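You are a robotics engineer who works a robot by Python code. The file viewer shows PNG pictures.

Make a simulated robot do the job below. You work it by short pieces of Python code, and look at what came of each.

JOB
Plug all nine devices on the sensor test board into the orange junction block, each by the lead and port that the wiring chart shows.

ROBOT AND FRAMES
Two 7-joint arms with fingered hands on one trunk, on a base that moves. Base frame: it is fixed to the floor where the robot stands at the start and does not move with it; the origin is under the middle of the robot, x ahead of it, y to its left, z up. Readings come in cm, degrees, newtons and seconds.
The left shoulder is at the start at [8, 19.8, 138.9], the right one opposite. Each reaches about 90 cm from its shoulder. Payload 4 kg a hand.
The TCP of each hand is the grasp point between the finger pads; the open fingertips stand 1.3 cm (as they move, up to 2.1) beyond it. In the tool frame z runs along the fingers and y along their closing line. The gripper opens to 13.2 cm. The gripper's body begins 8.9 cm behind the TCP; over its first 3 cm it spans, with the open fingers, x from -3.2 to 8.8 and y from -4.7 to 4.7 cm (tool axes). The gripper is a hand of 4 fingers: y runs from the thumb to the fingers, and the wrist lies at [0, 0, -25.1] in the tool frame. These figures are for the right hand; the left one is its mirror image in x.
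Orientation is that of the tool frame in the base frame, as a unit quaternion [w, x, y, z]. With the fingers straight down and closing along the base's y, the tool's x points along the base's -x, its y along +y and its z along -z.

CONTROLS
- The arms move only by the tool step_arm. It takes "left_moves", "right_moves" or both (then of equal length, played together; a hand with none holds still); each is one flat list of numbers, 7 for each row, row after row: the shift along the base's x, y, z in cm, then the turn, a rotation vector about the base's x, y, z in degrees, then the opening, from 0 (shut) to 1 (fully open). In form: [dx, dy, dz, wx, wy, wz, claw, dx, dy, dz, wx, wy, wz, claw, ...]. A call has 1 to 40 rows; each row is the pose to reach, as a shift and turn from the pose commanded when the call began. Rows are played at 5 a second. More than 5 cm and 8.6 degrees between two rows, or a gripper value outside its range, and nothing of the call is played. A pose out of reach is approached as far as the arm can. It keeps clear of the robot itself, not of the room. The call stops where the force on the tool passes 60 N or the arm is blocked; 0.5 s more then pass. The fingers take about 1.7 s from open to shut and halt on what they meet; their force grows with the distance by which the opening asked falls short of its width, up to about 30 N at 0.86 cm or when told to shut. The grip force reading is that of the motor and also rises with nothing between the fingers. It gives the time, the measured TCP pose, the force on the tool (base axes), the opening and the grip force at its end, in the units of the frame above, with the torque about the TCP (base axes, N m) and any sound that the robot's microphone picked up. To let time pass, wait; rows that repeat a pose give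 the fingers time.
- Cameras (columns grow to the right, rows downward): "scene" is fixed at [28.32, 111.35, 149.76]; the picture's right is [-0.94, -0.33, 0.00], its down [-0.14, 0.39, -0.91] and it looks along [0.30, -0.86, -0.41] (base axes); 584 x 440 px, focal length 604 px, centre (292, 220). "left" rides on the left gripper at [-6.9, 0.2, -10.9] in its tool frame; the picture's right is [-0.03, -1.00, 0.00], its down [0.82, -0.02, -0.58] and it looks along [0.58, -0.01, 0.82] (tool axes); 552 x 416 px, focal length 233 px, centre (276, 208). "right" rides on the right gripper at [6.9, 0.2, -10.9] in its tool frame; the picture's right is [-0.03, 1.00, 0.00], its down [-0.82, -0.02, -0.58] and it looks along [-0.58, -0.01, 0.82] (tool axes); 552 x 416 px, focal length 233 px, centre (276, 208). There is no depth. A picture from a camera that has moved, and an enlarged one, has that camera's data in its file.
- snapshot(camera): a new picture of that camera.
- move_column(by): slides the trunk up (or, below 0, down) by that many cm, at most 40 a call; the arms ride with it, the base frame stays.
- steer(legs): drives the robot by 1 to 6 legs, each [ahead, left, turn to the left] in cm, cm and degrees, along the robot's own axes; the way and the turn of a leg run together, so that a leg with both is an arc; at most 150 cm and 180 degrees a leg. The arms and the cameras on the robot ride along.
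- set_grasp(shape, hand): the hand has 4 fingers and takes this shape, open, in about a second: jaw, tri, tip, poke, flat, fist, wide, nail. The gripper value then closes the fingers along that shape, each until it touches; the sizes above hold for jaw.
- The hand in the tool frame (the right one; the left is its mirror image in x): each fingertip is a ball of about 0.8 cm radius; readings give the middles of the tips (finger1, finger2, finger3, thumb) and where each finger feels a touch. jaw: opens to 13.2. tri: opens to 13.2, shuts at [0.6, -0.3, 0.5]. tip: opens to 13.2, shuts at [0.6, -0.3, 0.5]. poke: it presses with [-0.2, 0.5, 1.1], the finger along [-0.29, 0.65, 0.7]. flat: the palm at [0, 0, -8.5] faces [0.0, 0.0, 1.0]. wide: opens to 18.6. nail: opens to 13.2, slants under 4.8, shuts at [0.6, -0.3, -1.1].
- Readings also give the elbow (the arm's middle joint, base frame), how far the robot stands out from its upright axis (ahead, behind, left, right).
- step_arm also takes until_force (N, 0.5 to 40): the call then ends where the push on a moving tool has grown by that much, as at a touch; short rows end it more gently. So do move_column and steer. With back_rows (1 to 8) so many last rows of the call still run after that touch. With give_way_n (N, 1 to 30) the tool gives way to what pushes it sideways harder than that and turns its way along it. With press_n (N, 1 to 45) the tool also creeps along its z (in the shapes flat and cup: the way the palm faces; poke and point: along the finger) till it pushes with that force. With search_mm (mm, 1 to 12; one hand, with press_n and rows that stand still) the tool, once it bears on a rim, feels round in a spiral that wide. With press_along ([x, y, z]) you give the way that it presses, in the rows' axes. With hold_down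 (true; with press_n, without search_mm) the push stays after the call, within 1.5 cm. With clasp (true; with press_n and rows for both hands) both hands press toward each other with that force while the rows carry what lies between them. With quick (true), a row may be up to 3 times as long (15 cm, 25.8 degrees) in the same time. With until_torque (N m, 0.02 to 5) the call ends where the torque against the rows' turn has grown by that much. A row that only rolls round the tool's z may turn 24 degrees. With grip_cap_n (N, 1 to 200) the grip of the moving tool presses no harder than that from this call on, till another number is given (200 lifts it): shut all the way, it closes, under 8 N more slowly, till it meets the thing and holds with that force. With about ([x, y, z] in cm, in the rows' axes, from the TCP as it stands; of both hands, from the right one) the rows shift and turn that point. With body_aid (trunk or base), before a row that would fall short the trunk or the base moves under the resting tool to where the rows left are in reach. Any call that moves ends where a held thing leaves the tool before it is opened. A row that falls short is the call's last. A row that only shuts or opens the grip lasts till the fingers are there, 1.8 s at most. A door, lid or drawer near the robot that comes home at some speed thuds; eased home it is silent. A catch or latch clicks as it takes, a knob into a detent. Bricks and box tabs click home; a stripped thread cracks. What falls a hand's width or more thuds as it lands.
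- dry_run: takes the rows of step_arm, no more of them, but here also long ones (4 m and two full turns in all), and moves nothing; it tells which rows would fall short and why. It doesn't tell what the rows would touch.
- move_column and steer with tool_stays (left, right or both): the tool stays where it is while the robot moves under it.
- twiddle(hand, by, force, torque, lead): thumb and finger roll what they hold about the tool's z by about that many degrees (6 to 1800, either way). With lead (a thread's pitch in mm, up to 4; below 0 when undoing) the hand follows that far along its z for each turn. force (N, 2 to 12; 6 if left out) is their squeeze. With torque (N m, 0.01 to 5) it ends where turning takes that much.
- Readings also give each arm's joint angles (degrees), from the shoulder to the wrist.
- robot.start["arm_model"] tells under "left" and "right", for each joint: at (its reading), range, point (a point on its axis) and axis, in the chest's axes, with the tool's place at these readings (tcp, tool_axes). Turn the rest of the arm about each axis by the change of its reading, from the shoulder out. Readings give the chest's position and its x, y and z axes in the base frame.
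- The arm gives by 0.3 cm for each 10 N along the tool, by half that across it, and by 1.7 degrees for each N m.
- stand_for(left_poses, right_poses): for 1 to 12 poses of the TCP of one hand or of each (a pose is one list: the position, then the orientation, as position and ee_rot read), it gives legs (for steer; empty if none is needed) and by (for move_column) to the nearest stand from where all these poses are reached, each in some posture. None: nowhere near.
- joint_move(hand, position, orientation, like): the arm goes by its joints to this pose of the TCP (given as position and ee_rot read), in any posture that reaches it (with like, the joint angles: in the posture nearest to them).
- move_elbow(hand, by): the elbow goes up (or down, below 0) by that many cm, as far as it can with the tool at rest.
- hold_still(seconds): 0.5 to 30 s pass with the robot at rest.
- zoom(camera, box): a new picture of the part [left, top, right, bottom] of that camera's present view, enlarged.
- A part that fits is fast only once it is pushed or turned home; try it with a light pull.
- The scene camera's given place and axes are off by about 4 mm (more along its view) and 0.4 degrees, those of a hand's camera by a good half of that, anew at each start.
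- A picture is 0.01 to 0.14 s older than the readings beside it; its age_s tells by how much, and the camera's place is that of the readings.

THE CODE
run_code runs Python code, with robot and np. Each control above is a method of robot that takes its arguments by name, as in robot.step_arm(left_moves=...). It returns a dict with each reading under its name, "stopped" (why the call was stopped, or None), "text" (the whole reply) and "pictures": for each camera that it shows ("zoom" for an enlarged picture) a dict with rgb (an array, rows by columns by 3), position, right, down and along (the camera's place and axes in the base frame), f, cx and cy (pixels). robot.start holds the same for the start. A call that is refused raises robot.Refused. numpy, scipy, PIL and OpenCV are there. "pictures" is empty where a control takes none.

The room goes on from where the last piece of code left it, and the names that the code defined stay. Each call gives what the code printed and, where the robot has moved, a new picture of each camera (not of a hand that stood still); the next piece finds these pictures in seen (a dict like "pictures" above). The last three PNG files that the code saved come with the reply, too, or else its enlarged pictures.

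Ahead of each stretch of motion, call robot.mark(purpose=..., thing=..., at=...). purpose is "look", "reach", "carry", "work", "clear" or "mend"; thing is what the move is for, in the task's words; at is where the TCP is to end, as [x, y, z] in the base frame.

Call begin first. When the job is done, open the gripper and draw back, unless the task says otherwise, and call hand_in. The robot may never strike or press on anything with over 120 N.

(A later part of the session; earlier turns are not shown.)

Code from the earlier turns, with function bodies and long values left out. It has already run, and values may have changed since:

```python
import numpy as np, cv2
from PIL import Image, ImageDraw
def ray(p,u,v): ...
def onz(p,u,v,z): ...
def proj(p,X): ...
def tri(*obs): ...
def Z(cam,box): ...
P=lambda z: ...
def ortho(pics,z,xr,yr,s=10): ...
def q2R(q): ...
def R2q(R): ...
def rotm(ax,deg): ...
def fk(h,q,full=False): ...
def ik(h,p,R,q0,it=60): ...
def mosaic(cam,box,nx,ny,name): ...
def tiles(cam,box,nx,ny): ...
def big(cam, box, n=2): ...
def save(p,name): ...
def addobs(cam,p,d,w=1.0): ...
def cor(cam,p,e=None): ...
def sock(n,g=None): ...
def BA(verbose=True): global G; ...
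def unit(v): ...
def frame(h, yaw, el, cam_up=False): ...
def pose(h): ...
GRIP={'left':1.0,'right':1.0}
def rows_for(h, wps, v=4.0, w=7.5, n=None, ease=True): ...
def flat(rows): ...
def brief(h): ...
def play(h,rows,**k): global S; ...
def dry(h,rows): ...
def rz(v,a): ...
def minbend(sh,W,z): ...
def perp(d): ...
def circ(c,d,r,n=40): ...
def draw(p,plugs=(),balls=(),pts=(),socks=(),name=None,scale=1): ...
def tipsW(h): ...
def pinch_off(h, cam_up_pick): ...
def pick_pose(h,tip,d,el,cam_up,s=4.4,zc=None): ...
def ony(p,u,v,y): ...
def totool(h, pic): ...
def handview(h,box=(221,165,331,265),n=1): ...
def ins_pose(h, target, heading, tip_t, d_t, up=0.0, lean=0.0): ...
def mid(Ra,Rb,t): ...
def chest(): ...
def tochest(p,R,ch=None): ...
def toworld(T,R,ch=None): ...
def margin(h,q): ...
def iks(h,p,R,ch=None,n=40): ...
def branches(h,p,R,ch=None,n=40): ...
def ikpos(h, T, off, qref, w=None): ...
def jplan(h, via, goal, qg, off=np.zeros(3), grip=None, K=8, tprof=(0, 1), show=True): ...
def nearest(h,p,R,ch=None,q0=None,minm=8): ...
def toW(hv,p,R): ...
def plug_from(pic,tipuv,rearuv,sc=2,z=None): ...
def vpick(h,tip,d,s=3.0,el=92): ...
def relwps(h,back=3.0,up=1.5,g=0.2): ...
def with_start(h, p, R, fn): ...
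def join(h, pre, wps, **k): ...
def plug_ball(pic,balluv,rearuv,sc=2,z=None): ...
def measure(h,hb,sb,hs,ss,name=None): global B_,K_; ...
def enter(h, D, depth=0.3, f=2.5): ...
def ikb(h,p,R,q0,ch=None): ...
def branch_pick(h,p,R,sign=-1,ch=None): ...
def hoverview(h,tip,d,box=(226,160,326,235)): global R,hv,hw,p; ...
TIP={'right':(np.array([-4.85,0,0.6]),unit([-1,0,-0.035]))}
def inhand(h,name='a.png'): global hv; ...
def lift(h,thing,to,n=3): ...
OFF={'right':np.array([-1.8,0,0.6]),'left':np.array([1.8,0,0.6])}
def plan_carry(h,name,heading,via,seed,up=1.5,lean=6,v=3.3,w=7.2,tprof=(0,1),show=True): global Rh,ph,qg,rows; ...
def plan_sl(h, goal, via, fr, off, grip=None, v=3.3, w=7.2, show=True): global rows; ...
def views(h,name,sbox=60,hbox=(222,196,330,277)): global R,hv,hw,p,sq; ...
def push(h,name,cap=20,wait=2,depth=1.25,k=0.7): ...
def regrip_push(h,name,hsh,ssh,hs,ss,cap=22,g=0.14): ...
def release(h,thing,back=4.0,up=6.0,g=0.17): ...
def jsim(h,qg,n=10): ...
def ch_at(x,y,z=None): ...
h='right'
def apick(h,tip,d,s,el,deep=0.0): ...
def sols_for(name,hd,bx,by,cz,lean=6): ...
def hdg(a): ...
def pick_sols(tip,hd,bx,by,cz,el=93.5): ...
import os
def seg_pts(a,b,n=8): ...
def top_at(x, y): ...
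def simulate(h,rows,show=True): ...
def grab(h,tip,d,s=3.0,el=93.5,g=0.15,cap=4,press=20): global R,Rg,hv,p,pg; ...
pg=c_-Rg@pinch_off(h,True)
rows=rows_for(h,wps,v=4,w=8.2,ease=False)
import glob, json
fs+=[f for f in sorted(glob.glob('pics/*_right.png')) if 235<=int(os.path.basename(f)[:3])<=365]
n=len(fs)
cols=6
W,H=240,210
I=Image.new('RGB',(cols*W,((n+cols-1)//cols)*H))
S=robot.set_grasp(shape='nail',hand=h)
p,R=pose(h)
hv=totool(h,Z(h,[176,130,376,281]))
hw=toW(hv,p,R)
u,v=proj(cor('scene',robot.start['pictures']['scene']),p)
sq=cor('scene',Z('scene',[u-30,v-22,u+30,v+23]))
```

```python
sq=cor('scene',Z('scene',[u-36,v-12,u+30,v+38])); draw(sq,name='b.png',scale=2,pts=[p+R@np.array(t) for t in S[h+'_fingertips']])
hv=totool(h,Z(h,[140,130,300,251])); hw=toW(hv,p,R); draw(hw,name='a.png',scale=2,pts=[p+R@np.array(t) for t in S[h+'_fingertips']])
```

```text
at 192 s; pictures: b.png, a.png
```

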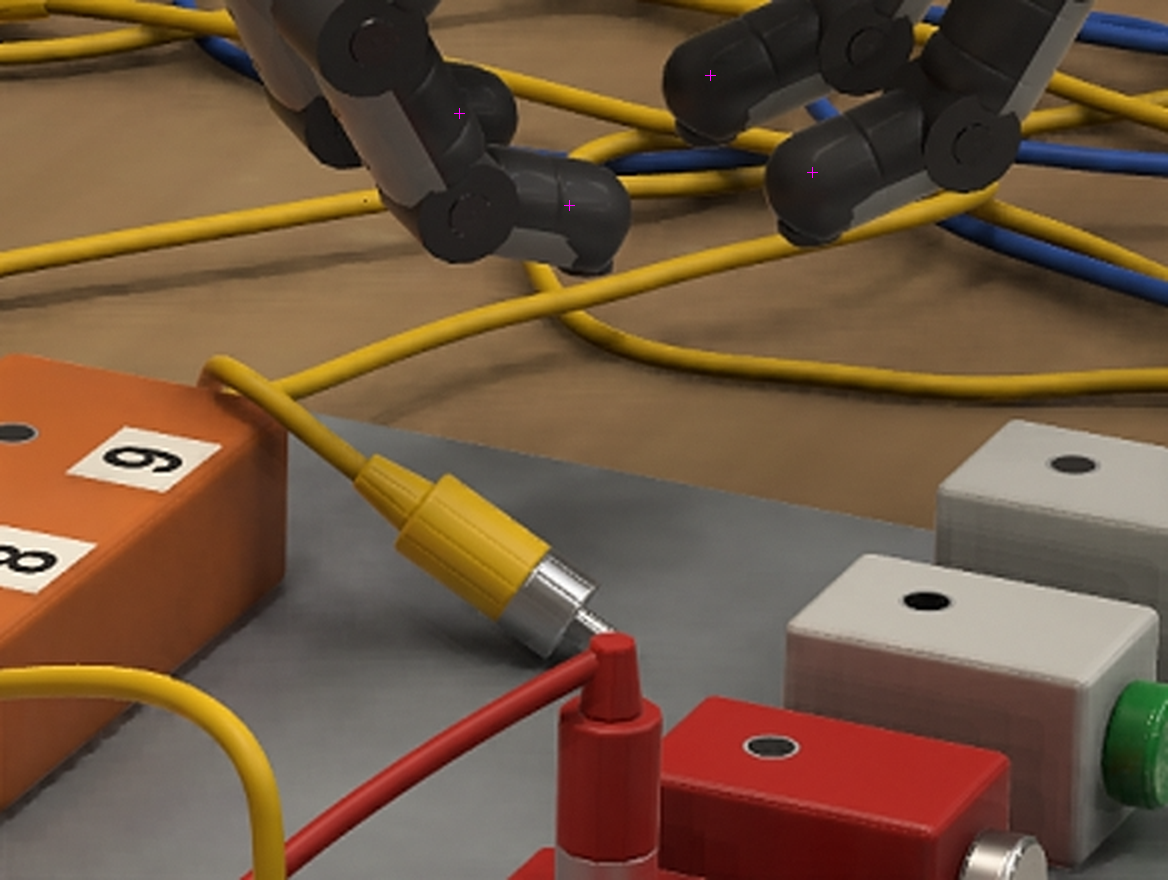

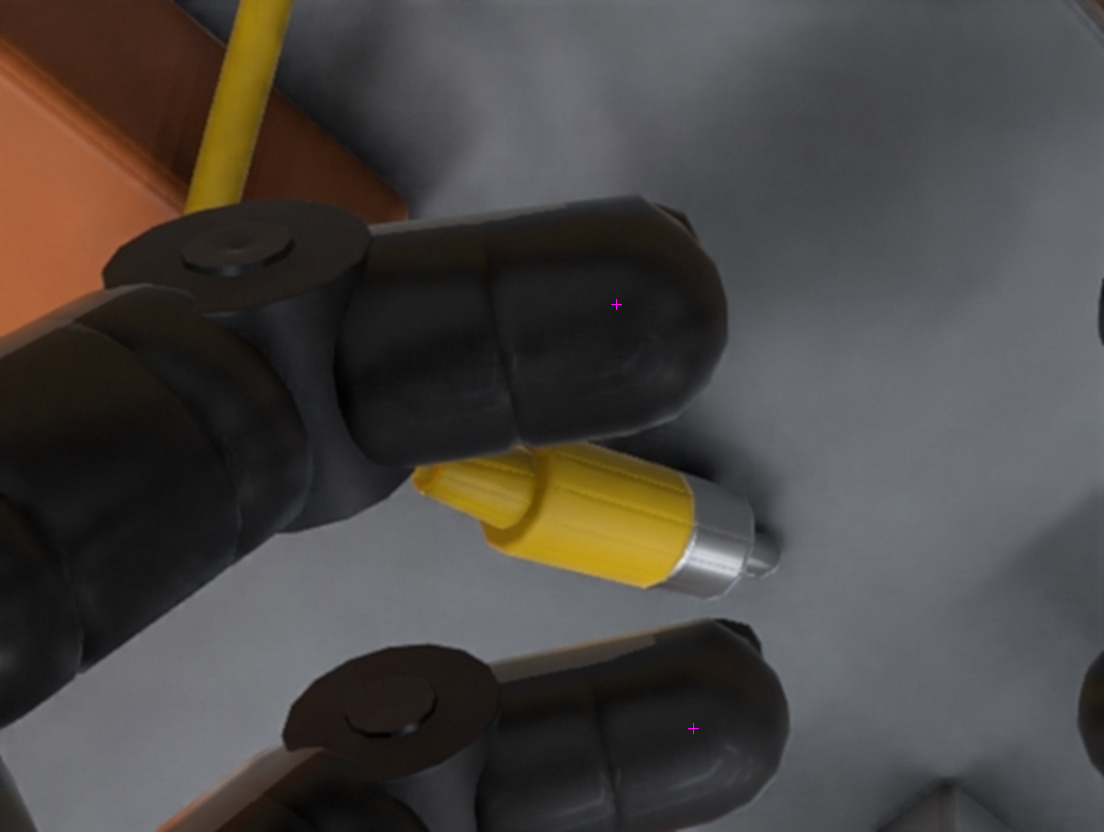

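```python
sh_,e2=tri((hw,513/2,497/2),(sq,422/2,511/2)); b_,e3=tri((hw,757/2,553/2),(sq,603/2,637/2)); r_,e1=tri((hw,428/2,470/2),(sq,366/2,468/2))
m_,e4=tri((hw,665/2,532/2),(sq,525/2,583/2))
print(r_,e1,sh_,e2,m_,e4,b_,e3,np.linalg.norm(r_-b_),np.linalg.norm(sh_-b_))
d=unit(b_-r_); tip=b_+0.27*d; print(d,np.degrees(np.arctan2(d[1],d[0])),np.degrees(np.arcsin(d[2])))
draw(hw,plugs=[(tip,d)],name='a.png',scale=2); draw(sq,plugs=[(tip,d)],name='b.png',scale=2)
print('block corner',onz(sq,287/2,398/2,90.22),onz(sq,284/2,585/2,87.2),onz(hw,408/2,212/2,87.2),'AIR',onz(sq,1015/2,421/2,90.22),onz(sq,938/2,487/2,90.22),'RUN',onz(sq,868/2,556/2,90.22))
```

```text
[ 69.95 -27.54  89.7 ] [0.06, 0.06] [ 69.06 -27.46  89.17] [0.06, 0.06] [ 67.41 -27.52  88.23] [0.01, 0.01] [ 66.22 -27.55  87.53] [0.0, 0.0] 4.313625737080842 3.275382087913718
[-0.86 -0.   -0.5 ] -179.94354957825473 -30.145967954015966
block corner [ 71.43 -28.53  90.22] [ 71.44 -28.57  87.2 ] [ 71.58 -28.55  87.2 ] AIR [ 61.08 -31.29  90.22] [ 61.51 -28.45  90.22] RUN [ 61.81 -25.61  90.22]
at 192 s; pictures: a.png, b.png
```

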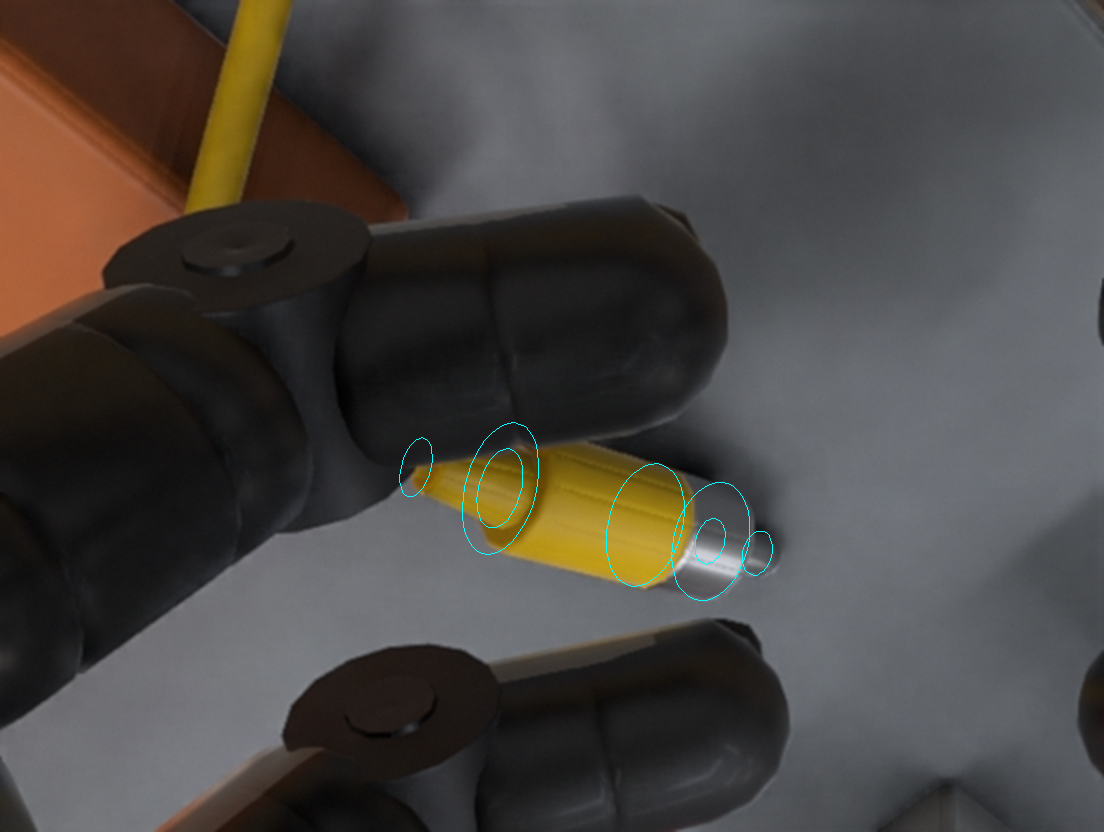

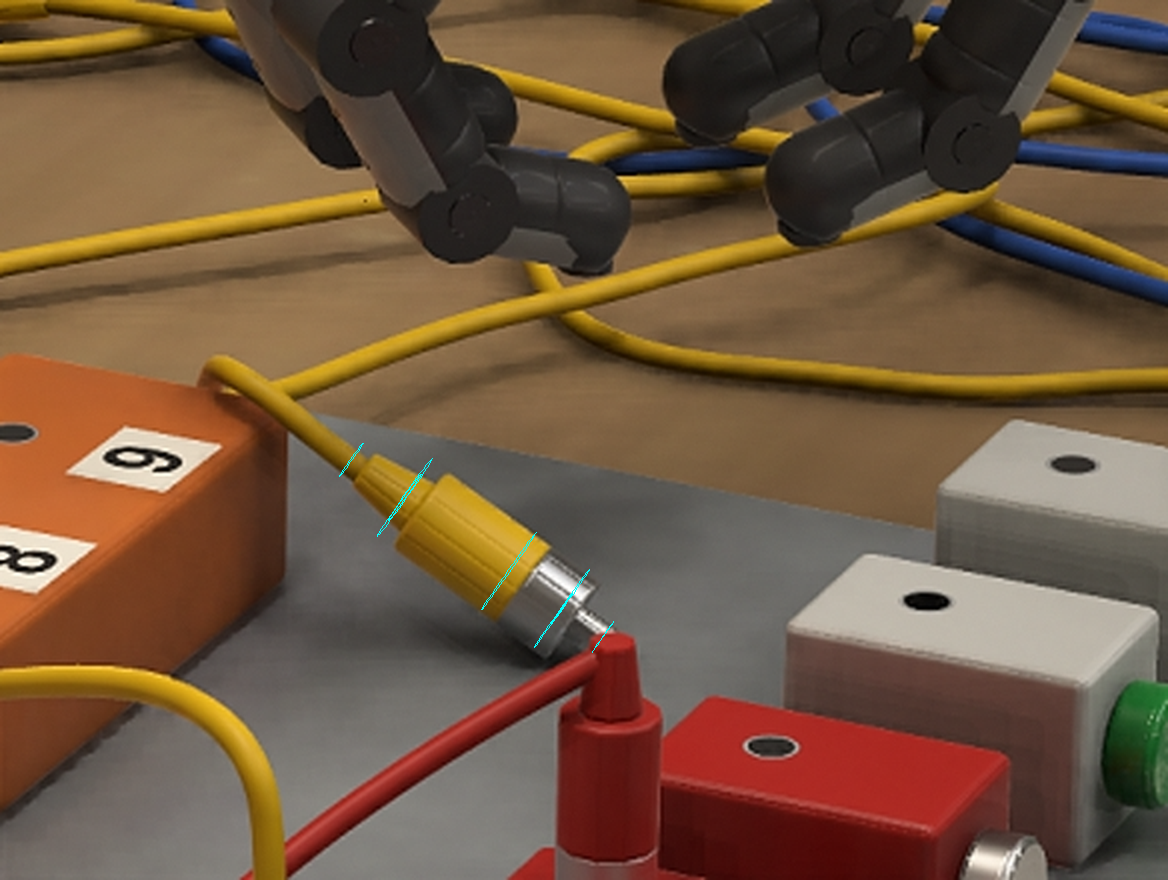

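```python
OFF[h]=np.array([-1.8,0,-1.1]); tip=tip+d*0.15
Rg=frame(h,180,125,False); c_=tip-d*2.65; pg=c_-Rg@OFF[h]; zt=Rg[:,2]; print(c_,pg,zt)
ok=plan_sl(h,(pg-zt*1.6,Rg),[c_-zt*4.6+[0.6,-0.5,0.8]],[0.9],OFF[h],grip=0.16,v=2.2,w=7)
robot.mark(purpose='reach',thing='plug of the yellow lead',at=list(map(float,pg)))
play(h,rows); hoverview(h,tip,d,box=(216,160,336,250))
sq=cor('scene',Z('scene',[u-36,v-12,u+30,v+38])); draw(sq,plugs=[(tip,d)],name='b.png',scale=2)
```

```text
[ 68.15 -27.55  88.65] [ 70.25 -27.55  88.78] [ 0.57 -0.   -0.82]
3 [ 67.2 -30.9  93. ] wrist [ 63. -29. 118.] elb [ 39. -11. 110.] [  37   41   47   24   47 -125  135] 
6 [ 67.6 -29.4  93.2] wrist [ 58. -27. 116.] elb [ 36.  -9. 105.] [  39   26   54   38   52 -121  116] 
9 [ 68.4 -28.   92.9] wrist [ 55. -28. 114.] elb [ 34.  -9. 102.] [  42   19   54   48   58 -115   96] 
11 [ 69.3 -27.5  90.1] wrist [ 55. -28. 111.] elb [ 33.  -8. 100.] [  42   18   49   50   57 -109   88] 
11 rows: every row is in reach
right fingertips at the last pose, as now bent (base frame): [[70.2, -29.5, 92.0], [67.2, -29.5, 90.0], [67.2, -25.5, 90.0], [70.3, -25.4, 92.1]]
right t 194.2 stopped None p [ 69.26 -27.47  90.08] z [ 0.57 -0.   -0.82] F [-0.4, -0.4, 0.2] gap 2.16 grip 0.0 q [41.8, 17.1, 50.6, 49.9, 58.0, -109.7, 88.9] chest [9.7, 26.22, 118.97]
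    right joints allow a turn about the tool's z of: [90.0, -270.0]
    stops so far: 3
at 194 s; pictures: scene, right, a.png, b.png
```

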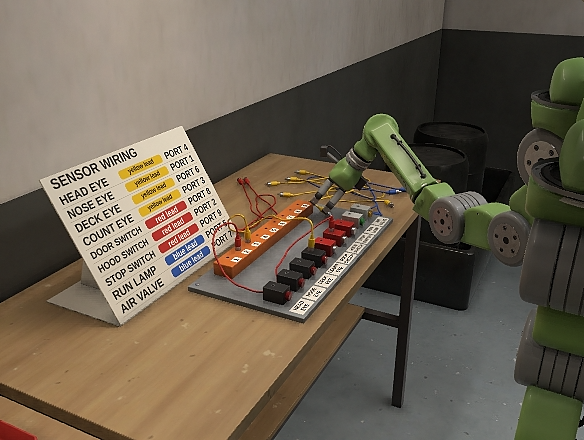

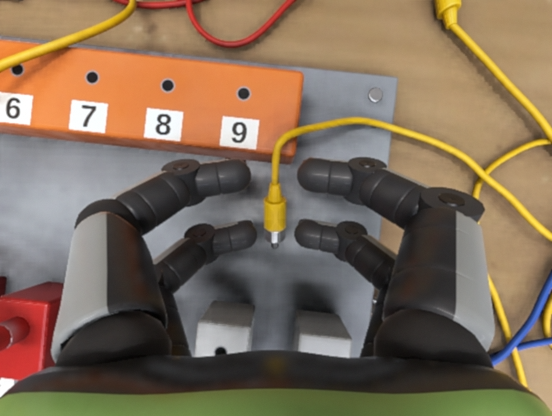

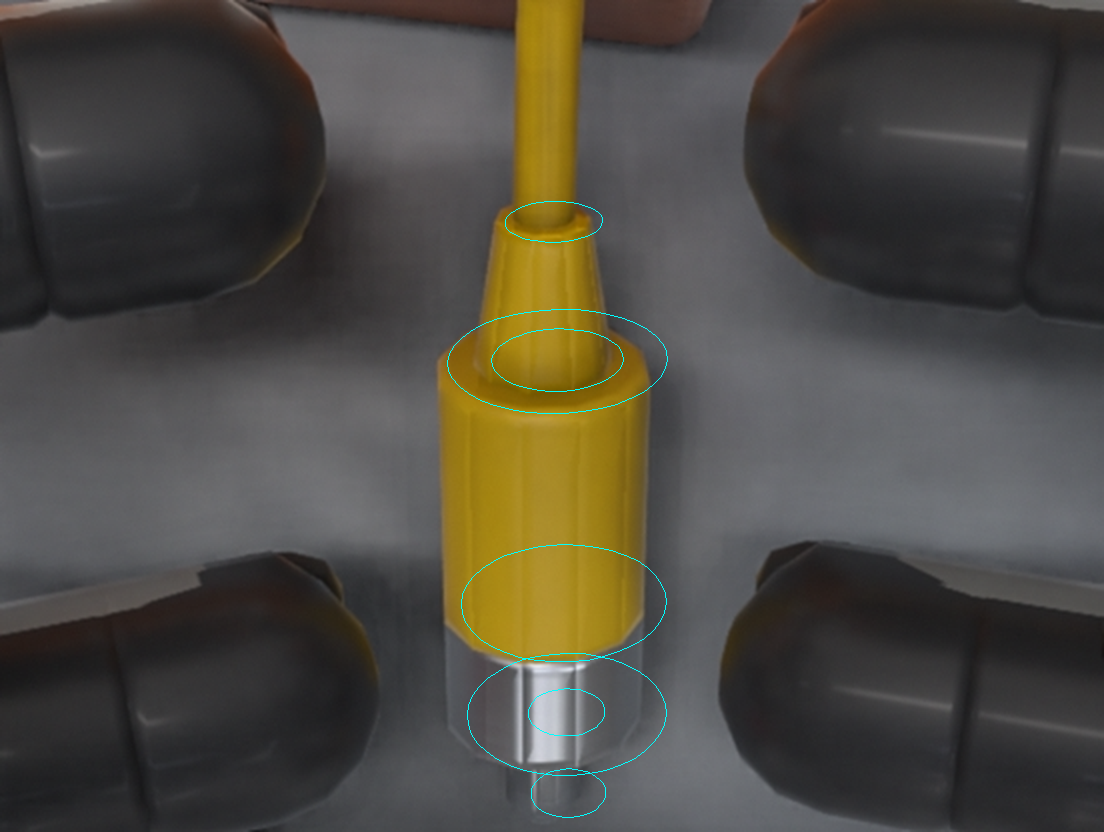

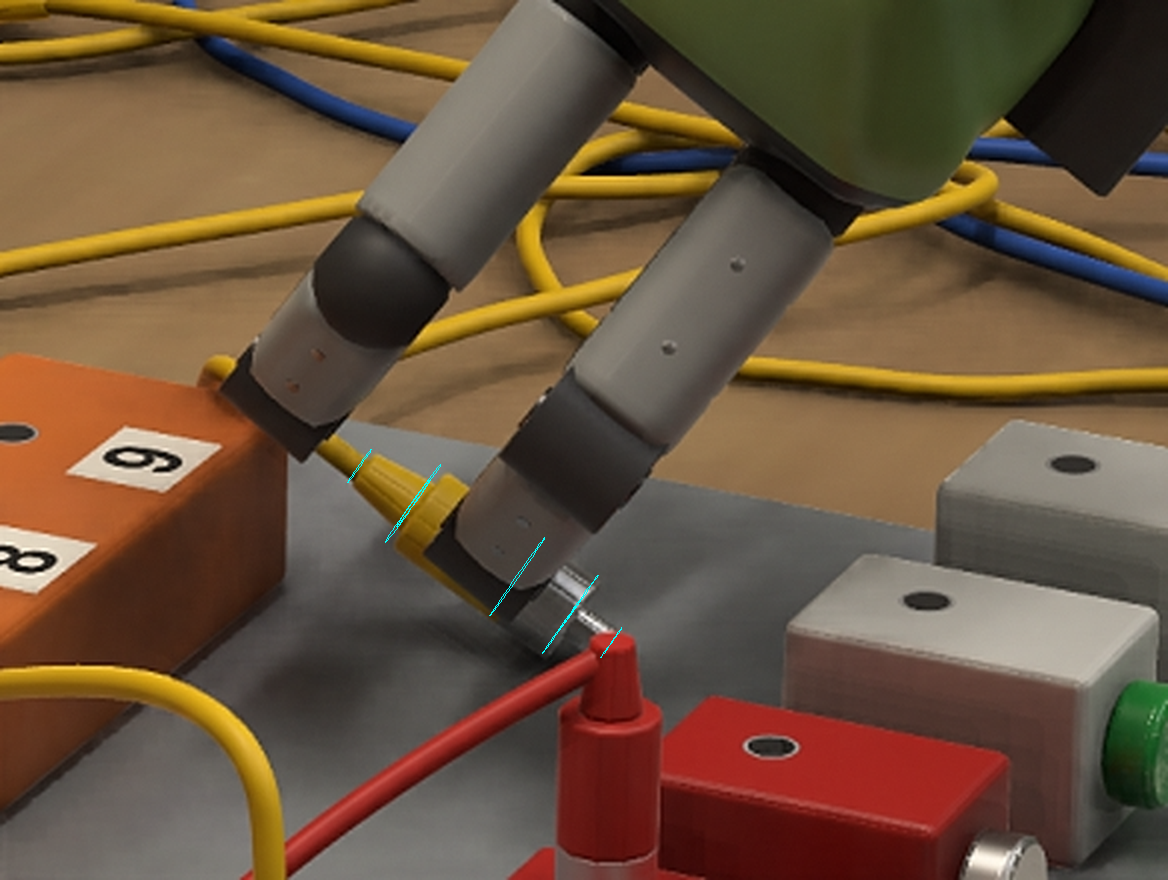

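```python
pg=pg+[0,0.1,0]; tip=tip+[0,0.12,0]
play(h,rows_for(h,[(pg-zt*0.6,Rg,.16),(pg,Rg,.16)],v=0.5,ease=False),until_force=3); print(R.T@(pose(h)[0]-pg))
play(h,[[0,0,0,0,0,0,0]]*4,grip_cap_n=6); print(S[h+'_fingertips'])
p,R=pose(h); TIP[h]=(R.T@(tip-p),R.T@d); print(TIP[h])
hv=totool(h,Z(h,[226,183,326,258])); draw(hv,plugs=[TIP[h]],name='a.png',scale=2)
```

```text
right t 195.5 stopped None p [ 70.25 -27.41  88.66] z [ 0.57 -0.   -0.82] F [-0.1, -0.2, 0.5] gap 2.15 grip 0.0 q [41.0, 18.3, 48.1, 49.0, 56.0, -106.5, 87.1] chest [9.71, 26.21, 118.97]
    right_touch: [-, -, -, [2.1, -1.27, -0.35]]
    right joints allow a turn about the tool's z of: [90.0, -260.0]
    stops so far: 3
[-0.07 -0.04  0.1 ]
right t 197.4 stopped None p [ 70.13 -27.5   88.79] z [ 0.57 -0.   -0.82] F [-2.0, 0.8, 1.5] gap 0.55 grip 0.1 q [41.0, 18.1, 48.1, 49.1, 56.0, -106.4, 87.1] chest [9.68, 26.24, 118.97]
    right_touch: [-, [-1.73, 0.73, -1.1], -, [2.02, 0.0, -0.4]]
    right joints allow a turn about the tool's z of: [90.0, -260.0]
    stops so far: 3
[[1.86, 1.81, -1.15], [-1.79, 1.5, -1.14], [-1.72, -1.39, -1.1], [1.88, -0.25, -1.09]]
(array([-4.34, -0.06, -1.24]), array([-1.  ,  0.  , -0.08]))
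at 197 s; pictures: scene, right, a.png
```

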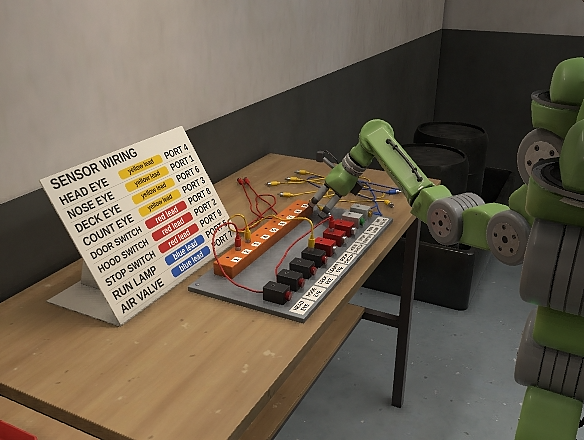

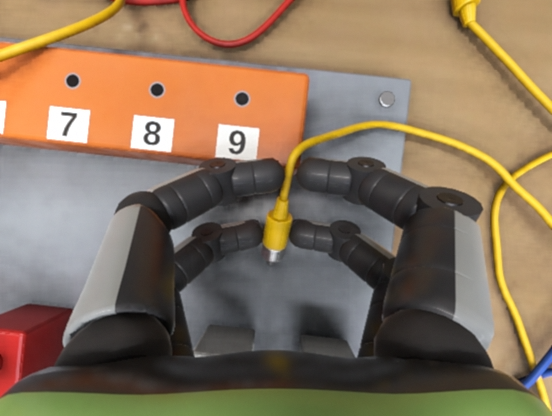

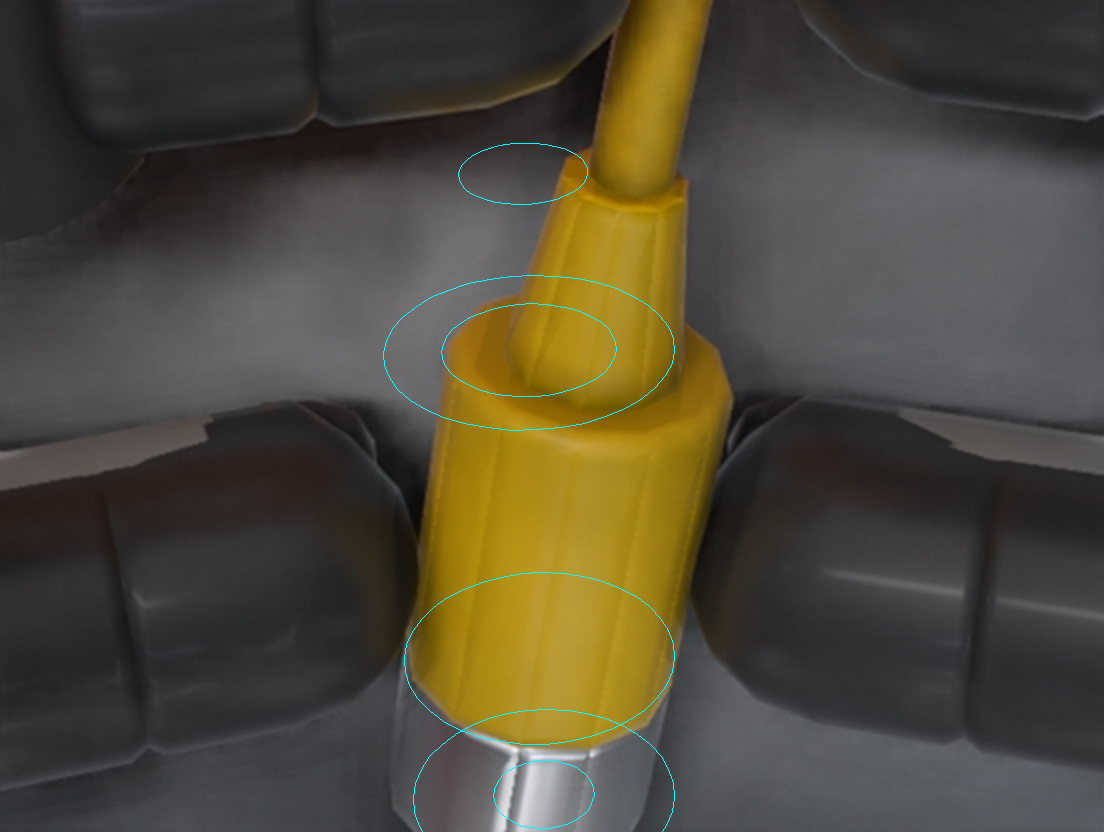

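```python
play(h,[[*(-zt*0.15),0,0,0,0]]*5,grip_cap_n=6); print(S[h+'_fingertips'])
hv=totool(h,Z(h,[216,170,336,260])); draw(hv,plugs=[TIP[h]],name='a.png',scale=2)
```

```text
right t 199.7 stopped None p [ 70.11 -27.36  88.91] z [ 0.57 -0.   -0.82] F [0.7, 0.5, -0.2] gap 0.39 grip 6.4 q [41.1, 18.1, 48.4, 49.1, 56.2, -106.8, 87.3] chest [9.71, 26.21, 118.97]
    right_touch: [-, [-1.81, 0.84, -1.26], [-1.91, -0.62, -1.04], -]
    right joints allow a turn about the tool's z of: [90.0, -260.0]
    stops so far: 3
[[1.85, 1.39, -1.19], [-1.89, 1.3, -1.22], [-1.81, -1.27, -1.08], [1.86, -0.18, -1.27]]
at 200 s; pictures: scene, a.png
```

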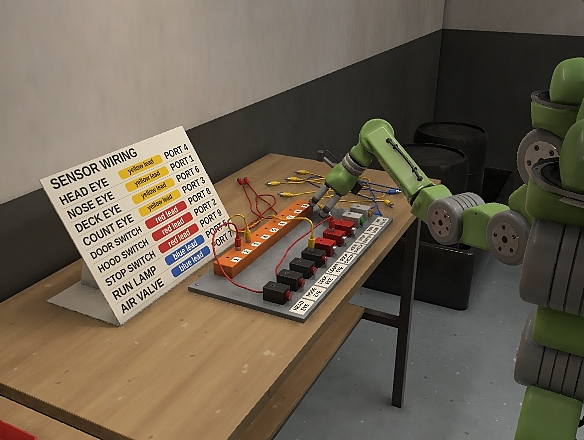

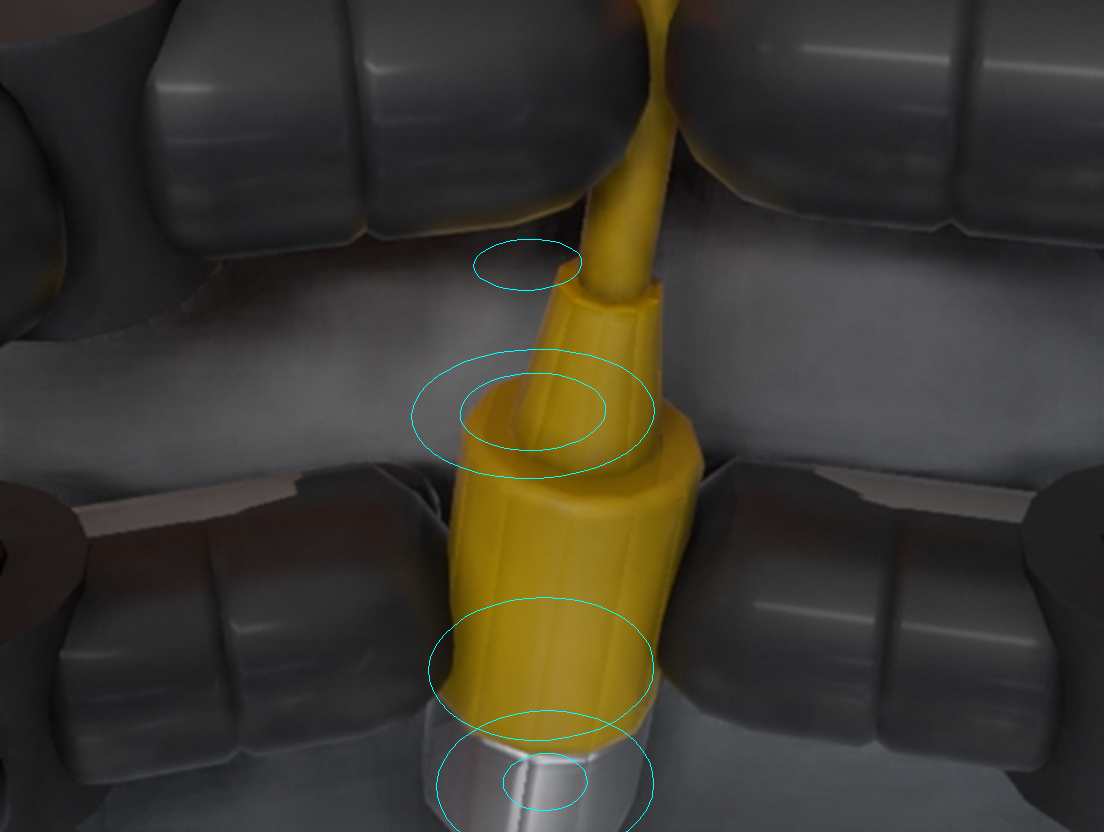

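```python
def toolpt(pic,u,v,z):
    o,dd=ray(pic,u/2,v/2); return o+dd*(z-o[2])/dd[2]
r_=toolpt(hv,612,282,-1.0); s_=toolpt(hv,582,440,-1.1); m_=toolpt(hv,546,700,-1.25); print(r_,s_,m_)
dt=unit(m_-r_); TIP[h]=(s_+dt*3.65,dt); print(TIP[h])
p,R=pose(h); c0=p+R@OFF[h]
robot.mark(purpose='carry',thing='yellow lead to port 1',at=list(map(float,sock(1)+[0,0,5])))
ok=plan_sl(h,(np.array([71.5,-4,105.]),frame(h,-8,18,True)),[c0+[-0.8,0,2.5],[67.5,-25,98],[69,-15,102.5]],[0,0.5,0.9],OFF[h],v=3.0,w=7)
if ok:
    play(h,rows); print(S[h+'_fingertips'])
    hv=totool(h,Z(h,[216,170,336,260])); draw(hv,plugs=[TIP[h]],name='b.png',scale=2)
    sc=cor('scene',big('scene',(260,140,420,260),2)); save(sc,'a.png')
```

```text
[ 0.39  0.39 -1.  ] [-0.62  0.21 -1.1 ] [-2.53 -0.04 -1.25]
(array([-4.22, -0.32, -1.41]), array([-0.99, -0.14, -0.08]))
3 [ 69.3 -26.7  95.2] wrist [ 52. -26. 113.] elb [32. -7. 99.] [  43   12   56   57   61 -107   91] 
6 [ 69.8 -22.  101.3] wrist [ 48. -20. 114.] elb [29. -4. 96.] [ 40  -2  60  73  59 -95  92] 
9 [ 70.8 -13.3 104.1] wrist [ 48. -10. 113.] elb [27.  1. 94.] [ 29 -14  61  89  45 -82  97] 
12 [ 71.4  -5.2 105. ] wrist [ 48.  -2. 113.] elb [25.  4. 93.] [ 15 -20  61  95  30 -78 106] 
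13 [ 71.5  -4.  105. ] wrist [ 48.  -1. 113.] elb [25.  5. 93.] [ 13 -20  61  96  27 -77 108] 
13 rows: every row is in reach
right fingertips at the last pose, as now bent (base frame): [[70.9, -5.4, 107.1], [69.8, -5.2, 103.7], [70.2, -2.6, 103.6], [71.0, -3.8, 107.2]]
right t 203.5 stopped None p [ 71.7   -4.08 105.05] z [ 0.94 -0.13 -0.31] F [0.1, -0.3, -0.5] gap 0.39 grip 5.5 q [13.0, -20.9, 63.2, 94.6, 27.4, -76.7, 107.4] chest [9.55, 26.28, 118.61]
    right_touch: [-, [-1.83, 0.68, -1.18], [-1.83, -0.75, -1.07], -]
    right joints allow a turn about the tool's z of: [70.0, -280.0]
    stops so far: 3
[[1.85, 1.39, -1.19], [-1.89, 1.3, -1.22], [-1.81, -1.27, -1.08], [1.86, -0.18, -1.27]]
at 204 s; pictures: scene, right, b.png, a.png
```

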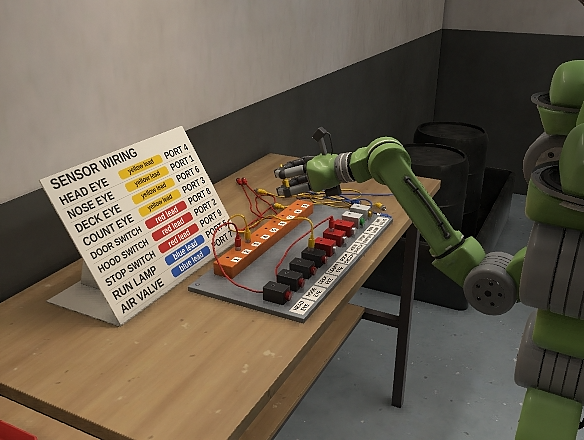

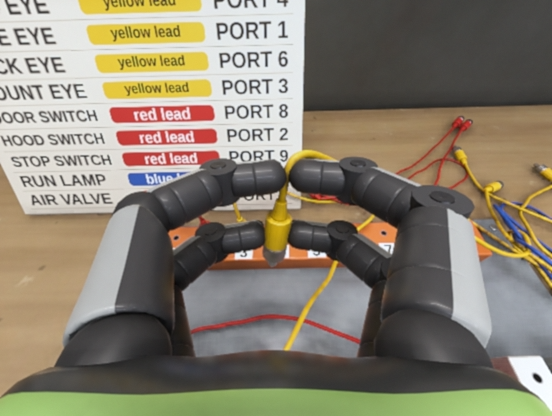

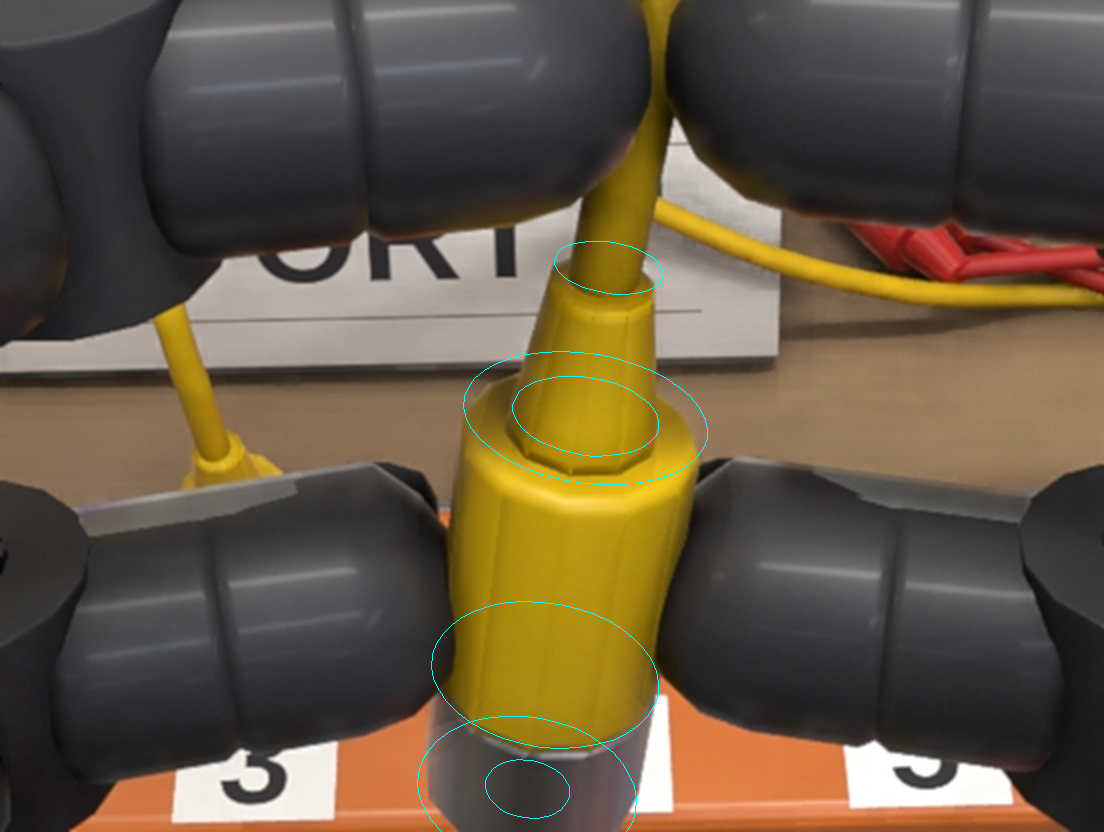

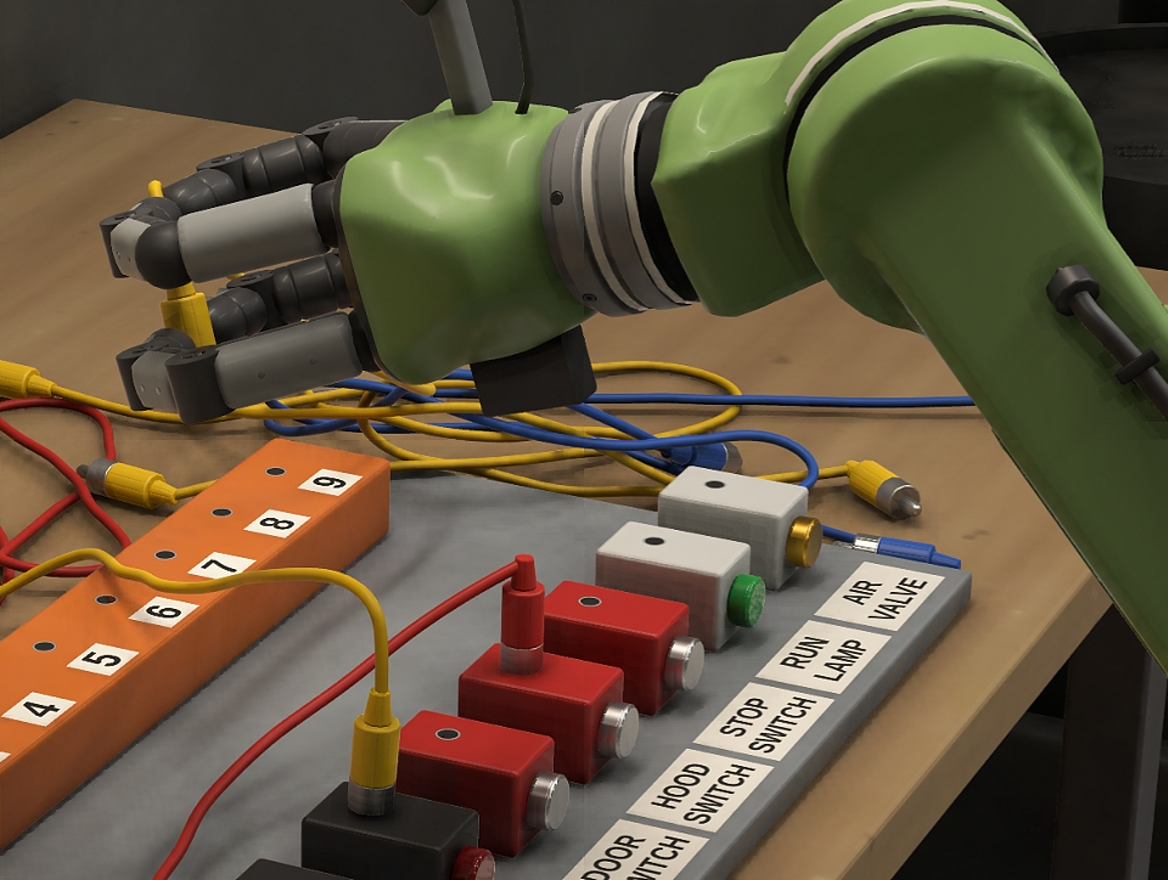

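```python
p,R=pose(h); hr=toW(totool(h,big(h,(400,110,552,340),2)),p,R); save(hr,'b.png')
sc=cor('scene',big('scene',(255,165,405,235),3)); ortho([sc],86.4,(45,95),(-68,-22),s=22).save('a.png')
```

```text
at 204 s; pictures: b.png, a.png
```

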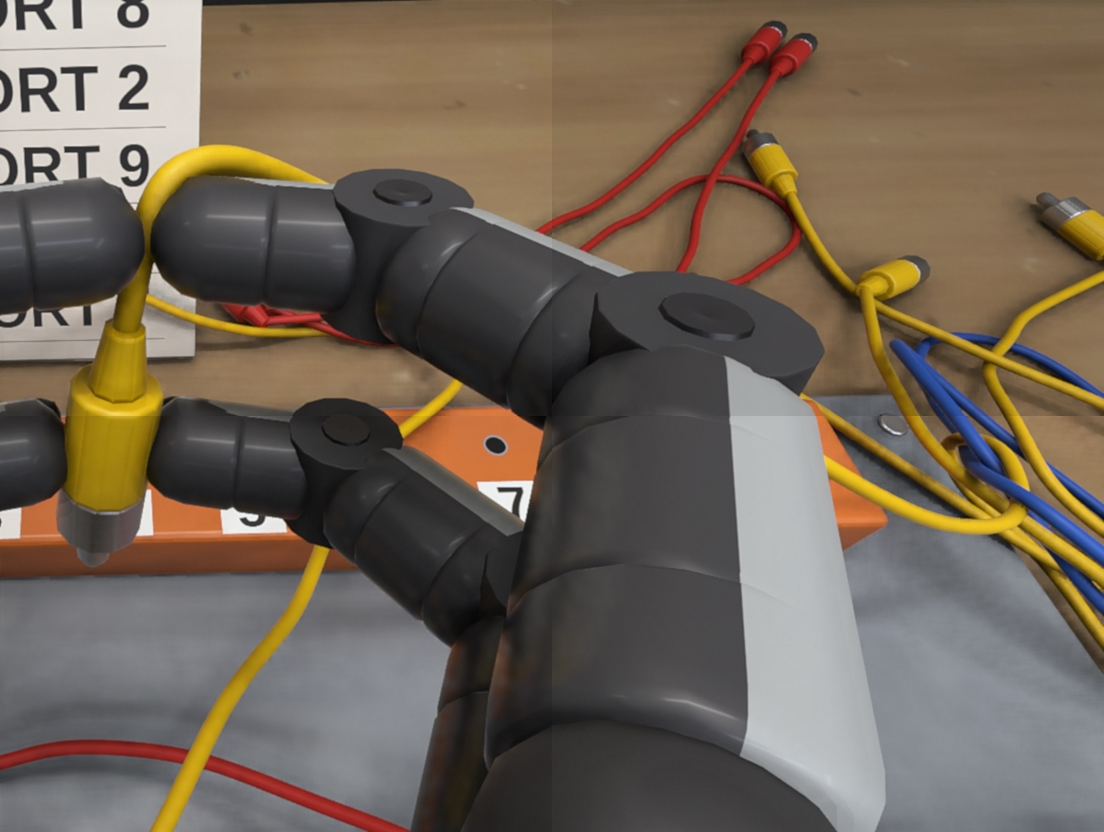

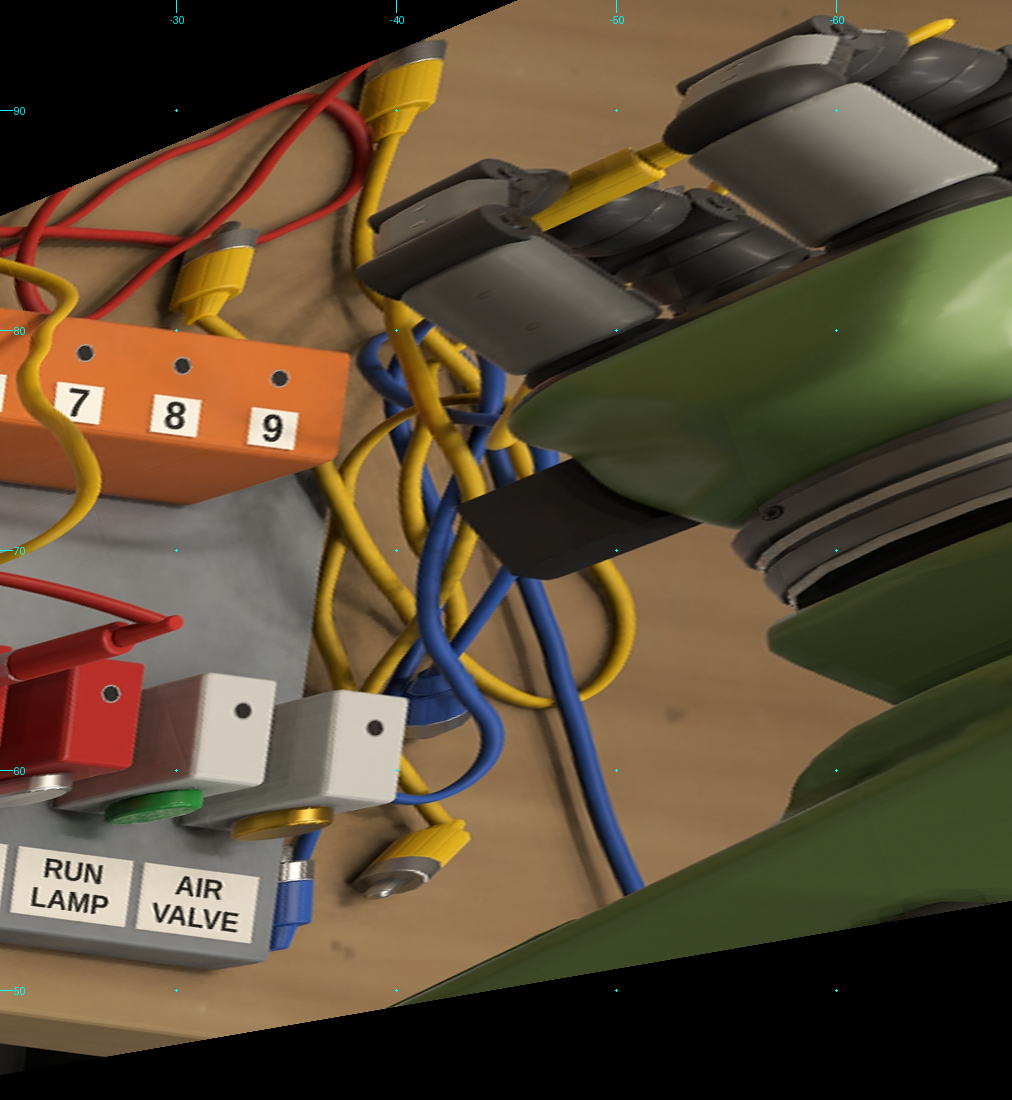

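```python
TIP[h]=(np.array([-4.2,-0.28,-1.3]),unit(np.array([-0.99,-0.12,-0.05])))
ph,Rh=ins_pose(h,sock(1),-29,*TIP[h],up=1.5,lean=8); print(ph,Rh[:,2],Rh[:,1])
ok=plan_sl(h,(ph,Rh),[[72.5,4,101.5],[76.0,8.3,96.8]],[0.45,0.85],OFF[h],v=2.3,w=5.5)
```

```text
[80.72  6.77 95.79] [ 0.87 -0.48 -0.09] [-0.47 -0.87  0.12]
3 [ 72.8   0.7 104.2] wrist [ 49.   6. 111.] elb [25.  6. 92.] [  0 -20  59  95   6 -71 118] 
6 [ 75.    5.8 101.6] wrist [ 52.  14. 106.] elb [26.  9. 91.] [-13 -14  51  89 -23 -66 136] 
9 [78.6  7.7 97.3] wrist [ 56.  19. 100.] elb [29. 10. 91.] [-18  -3  40  78 -44 -63 153] 
11 [80.7  6.8 95.8] wrist [59. 19. 98.] elb [30. 10. 91.] [-17   1  36  73 -49 -60 158] 
11 rows: every row is in reach
right fingertips at the last pose, as now bent (base frame): [[79.2, 6.2, 97.8], [78.8, 6.1, 94.2], [80.1, 8.3, 93.9], [79.9, 7.7, 97.7]]
at 204 s; pictures: scene
```

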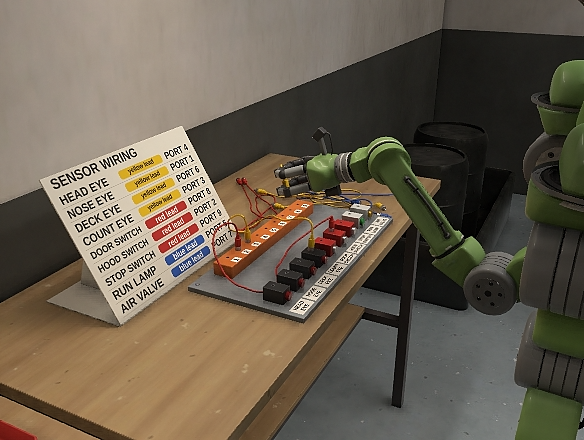

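```python
play(h,rows); views(h,1,hbox=(218,205,334,292))
```

```text
right t 206.3 stopped None p [80.7   6.71 95.77] z [ 0.87 -0.48 -0.09] F [-0.8, -0.9, -1.1] gap 0.39 grip 5.9 q [-17.0, 0.7, 36.2, 73.9, -49.0, -60.0, 157.4] chest [9.69, 26.42, 118.65]
    right_touch: [-, [-1.79, 0.69, -1.18], [-1.85, -0.7, -1.09], -]
    right joints allow a turn about the tool's z of: [10.0, -360.0]
    stops so far: 3
at 206 s; pictures: scene, right, a.png, b.png
```

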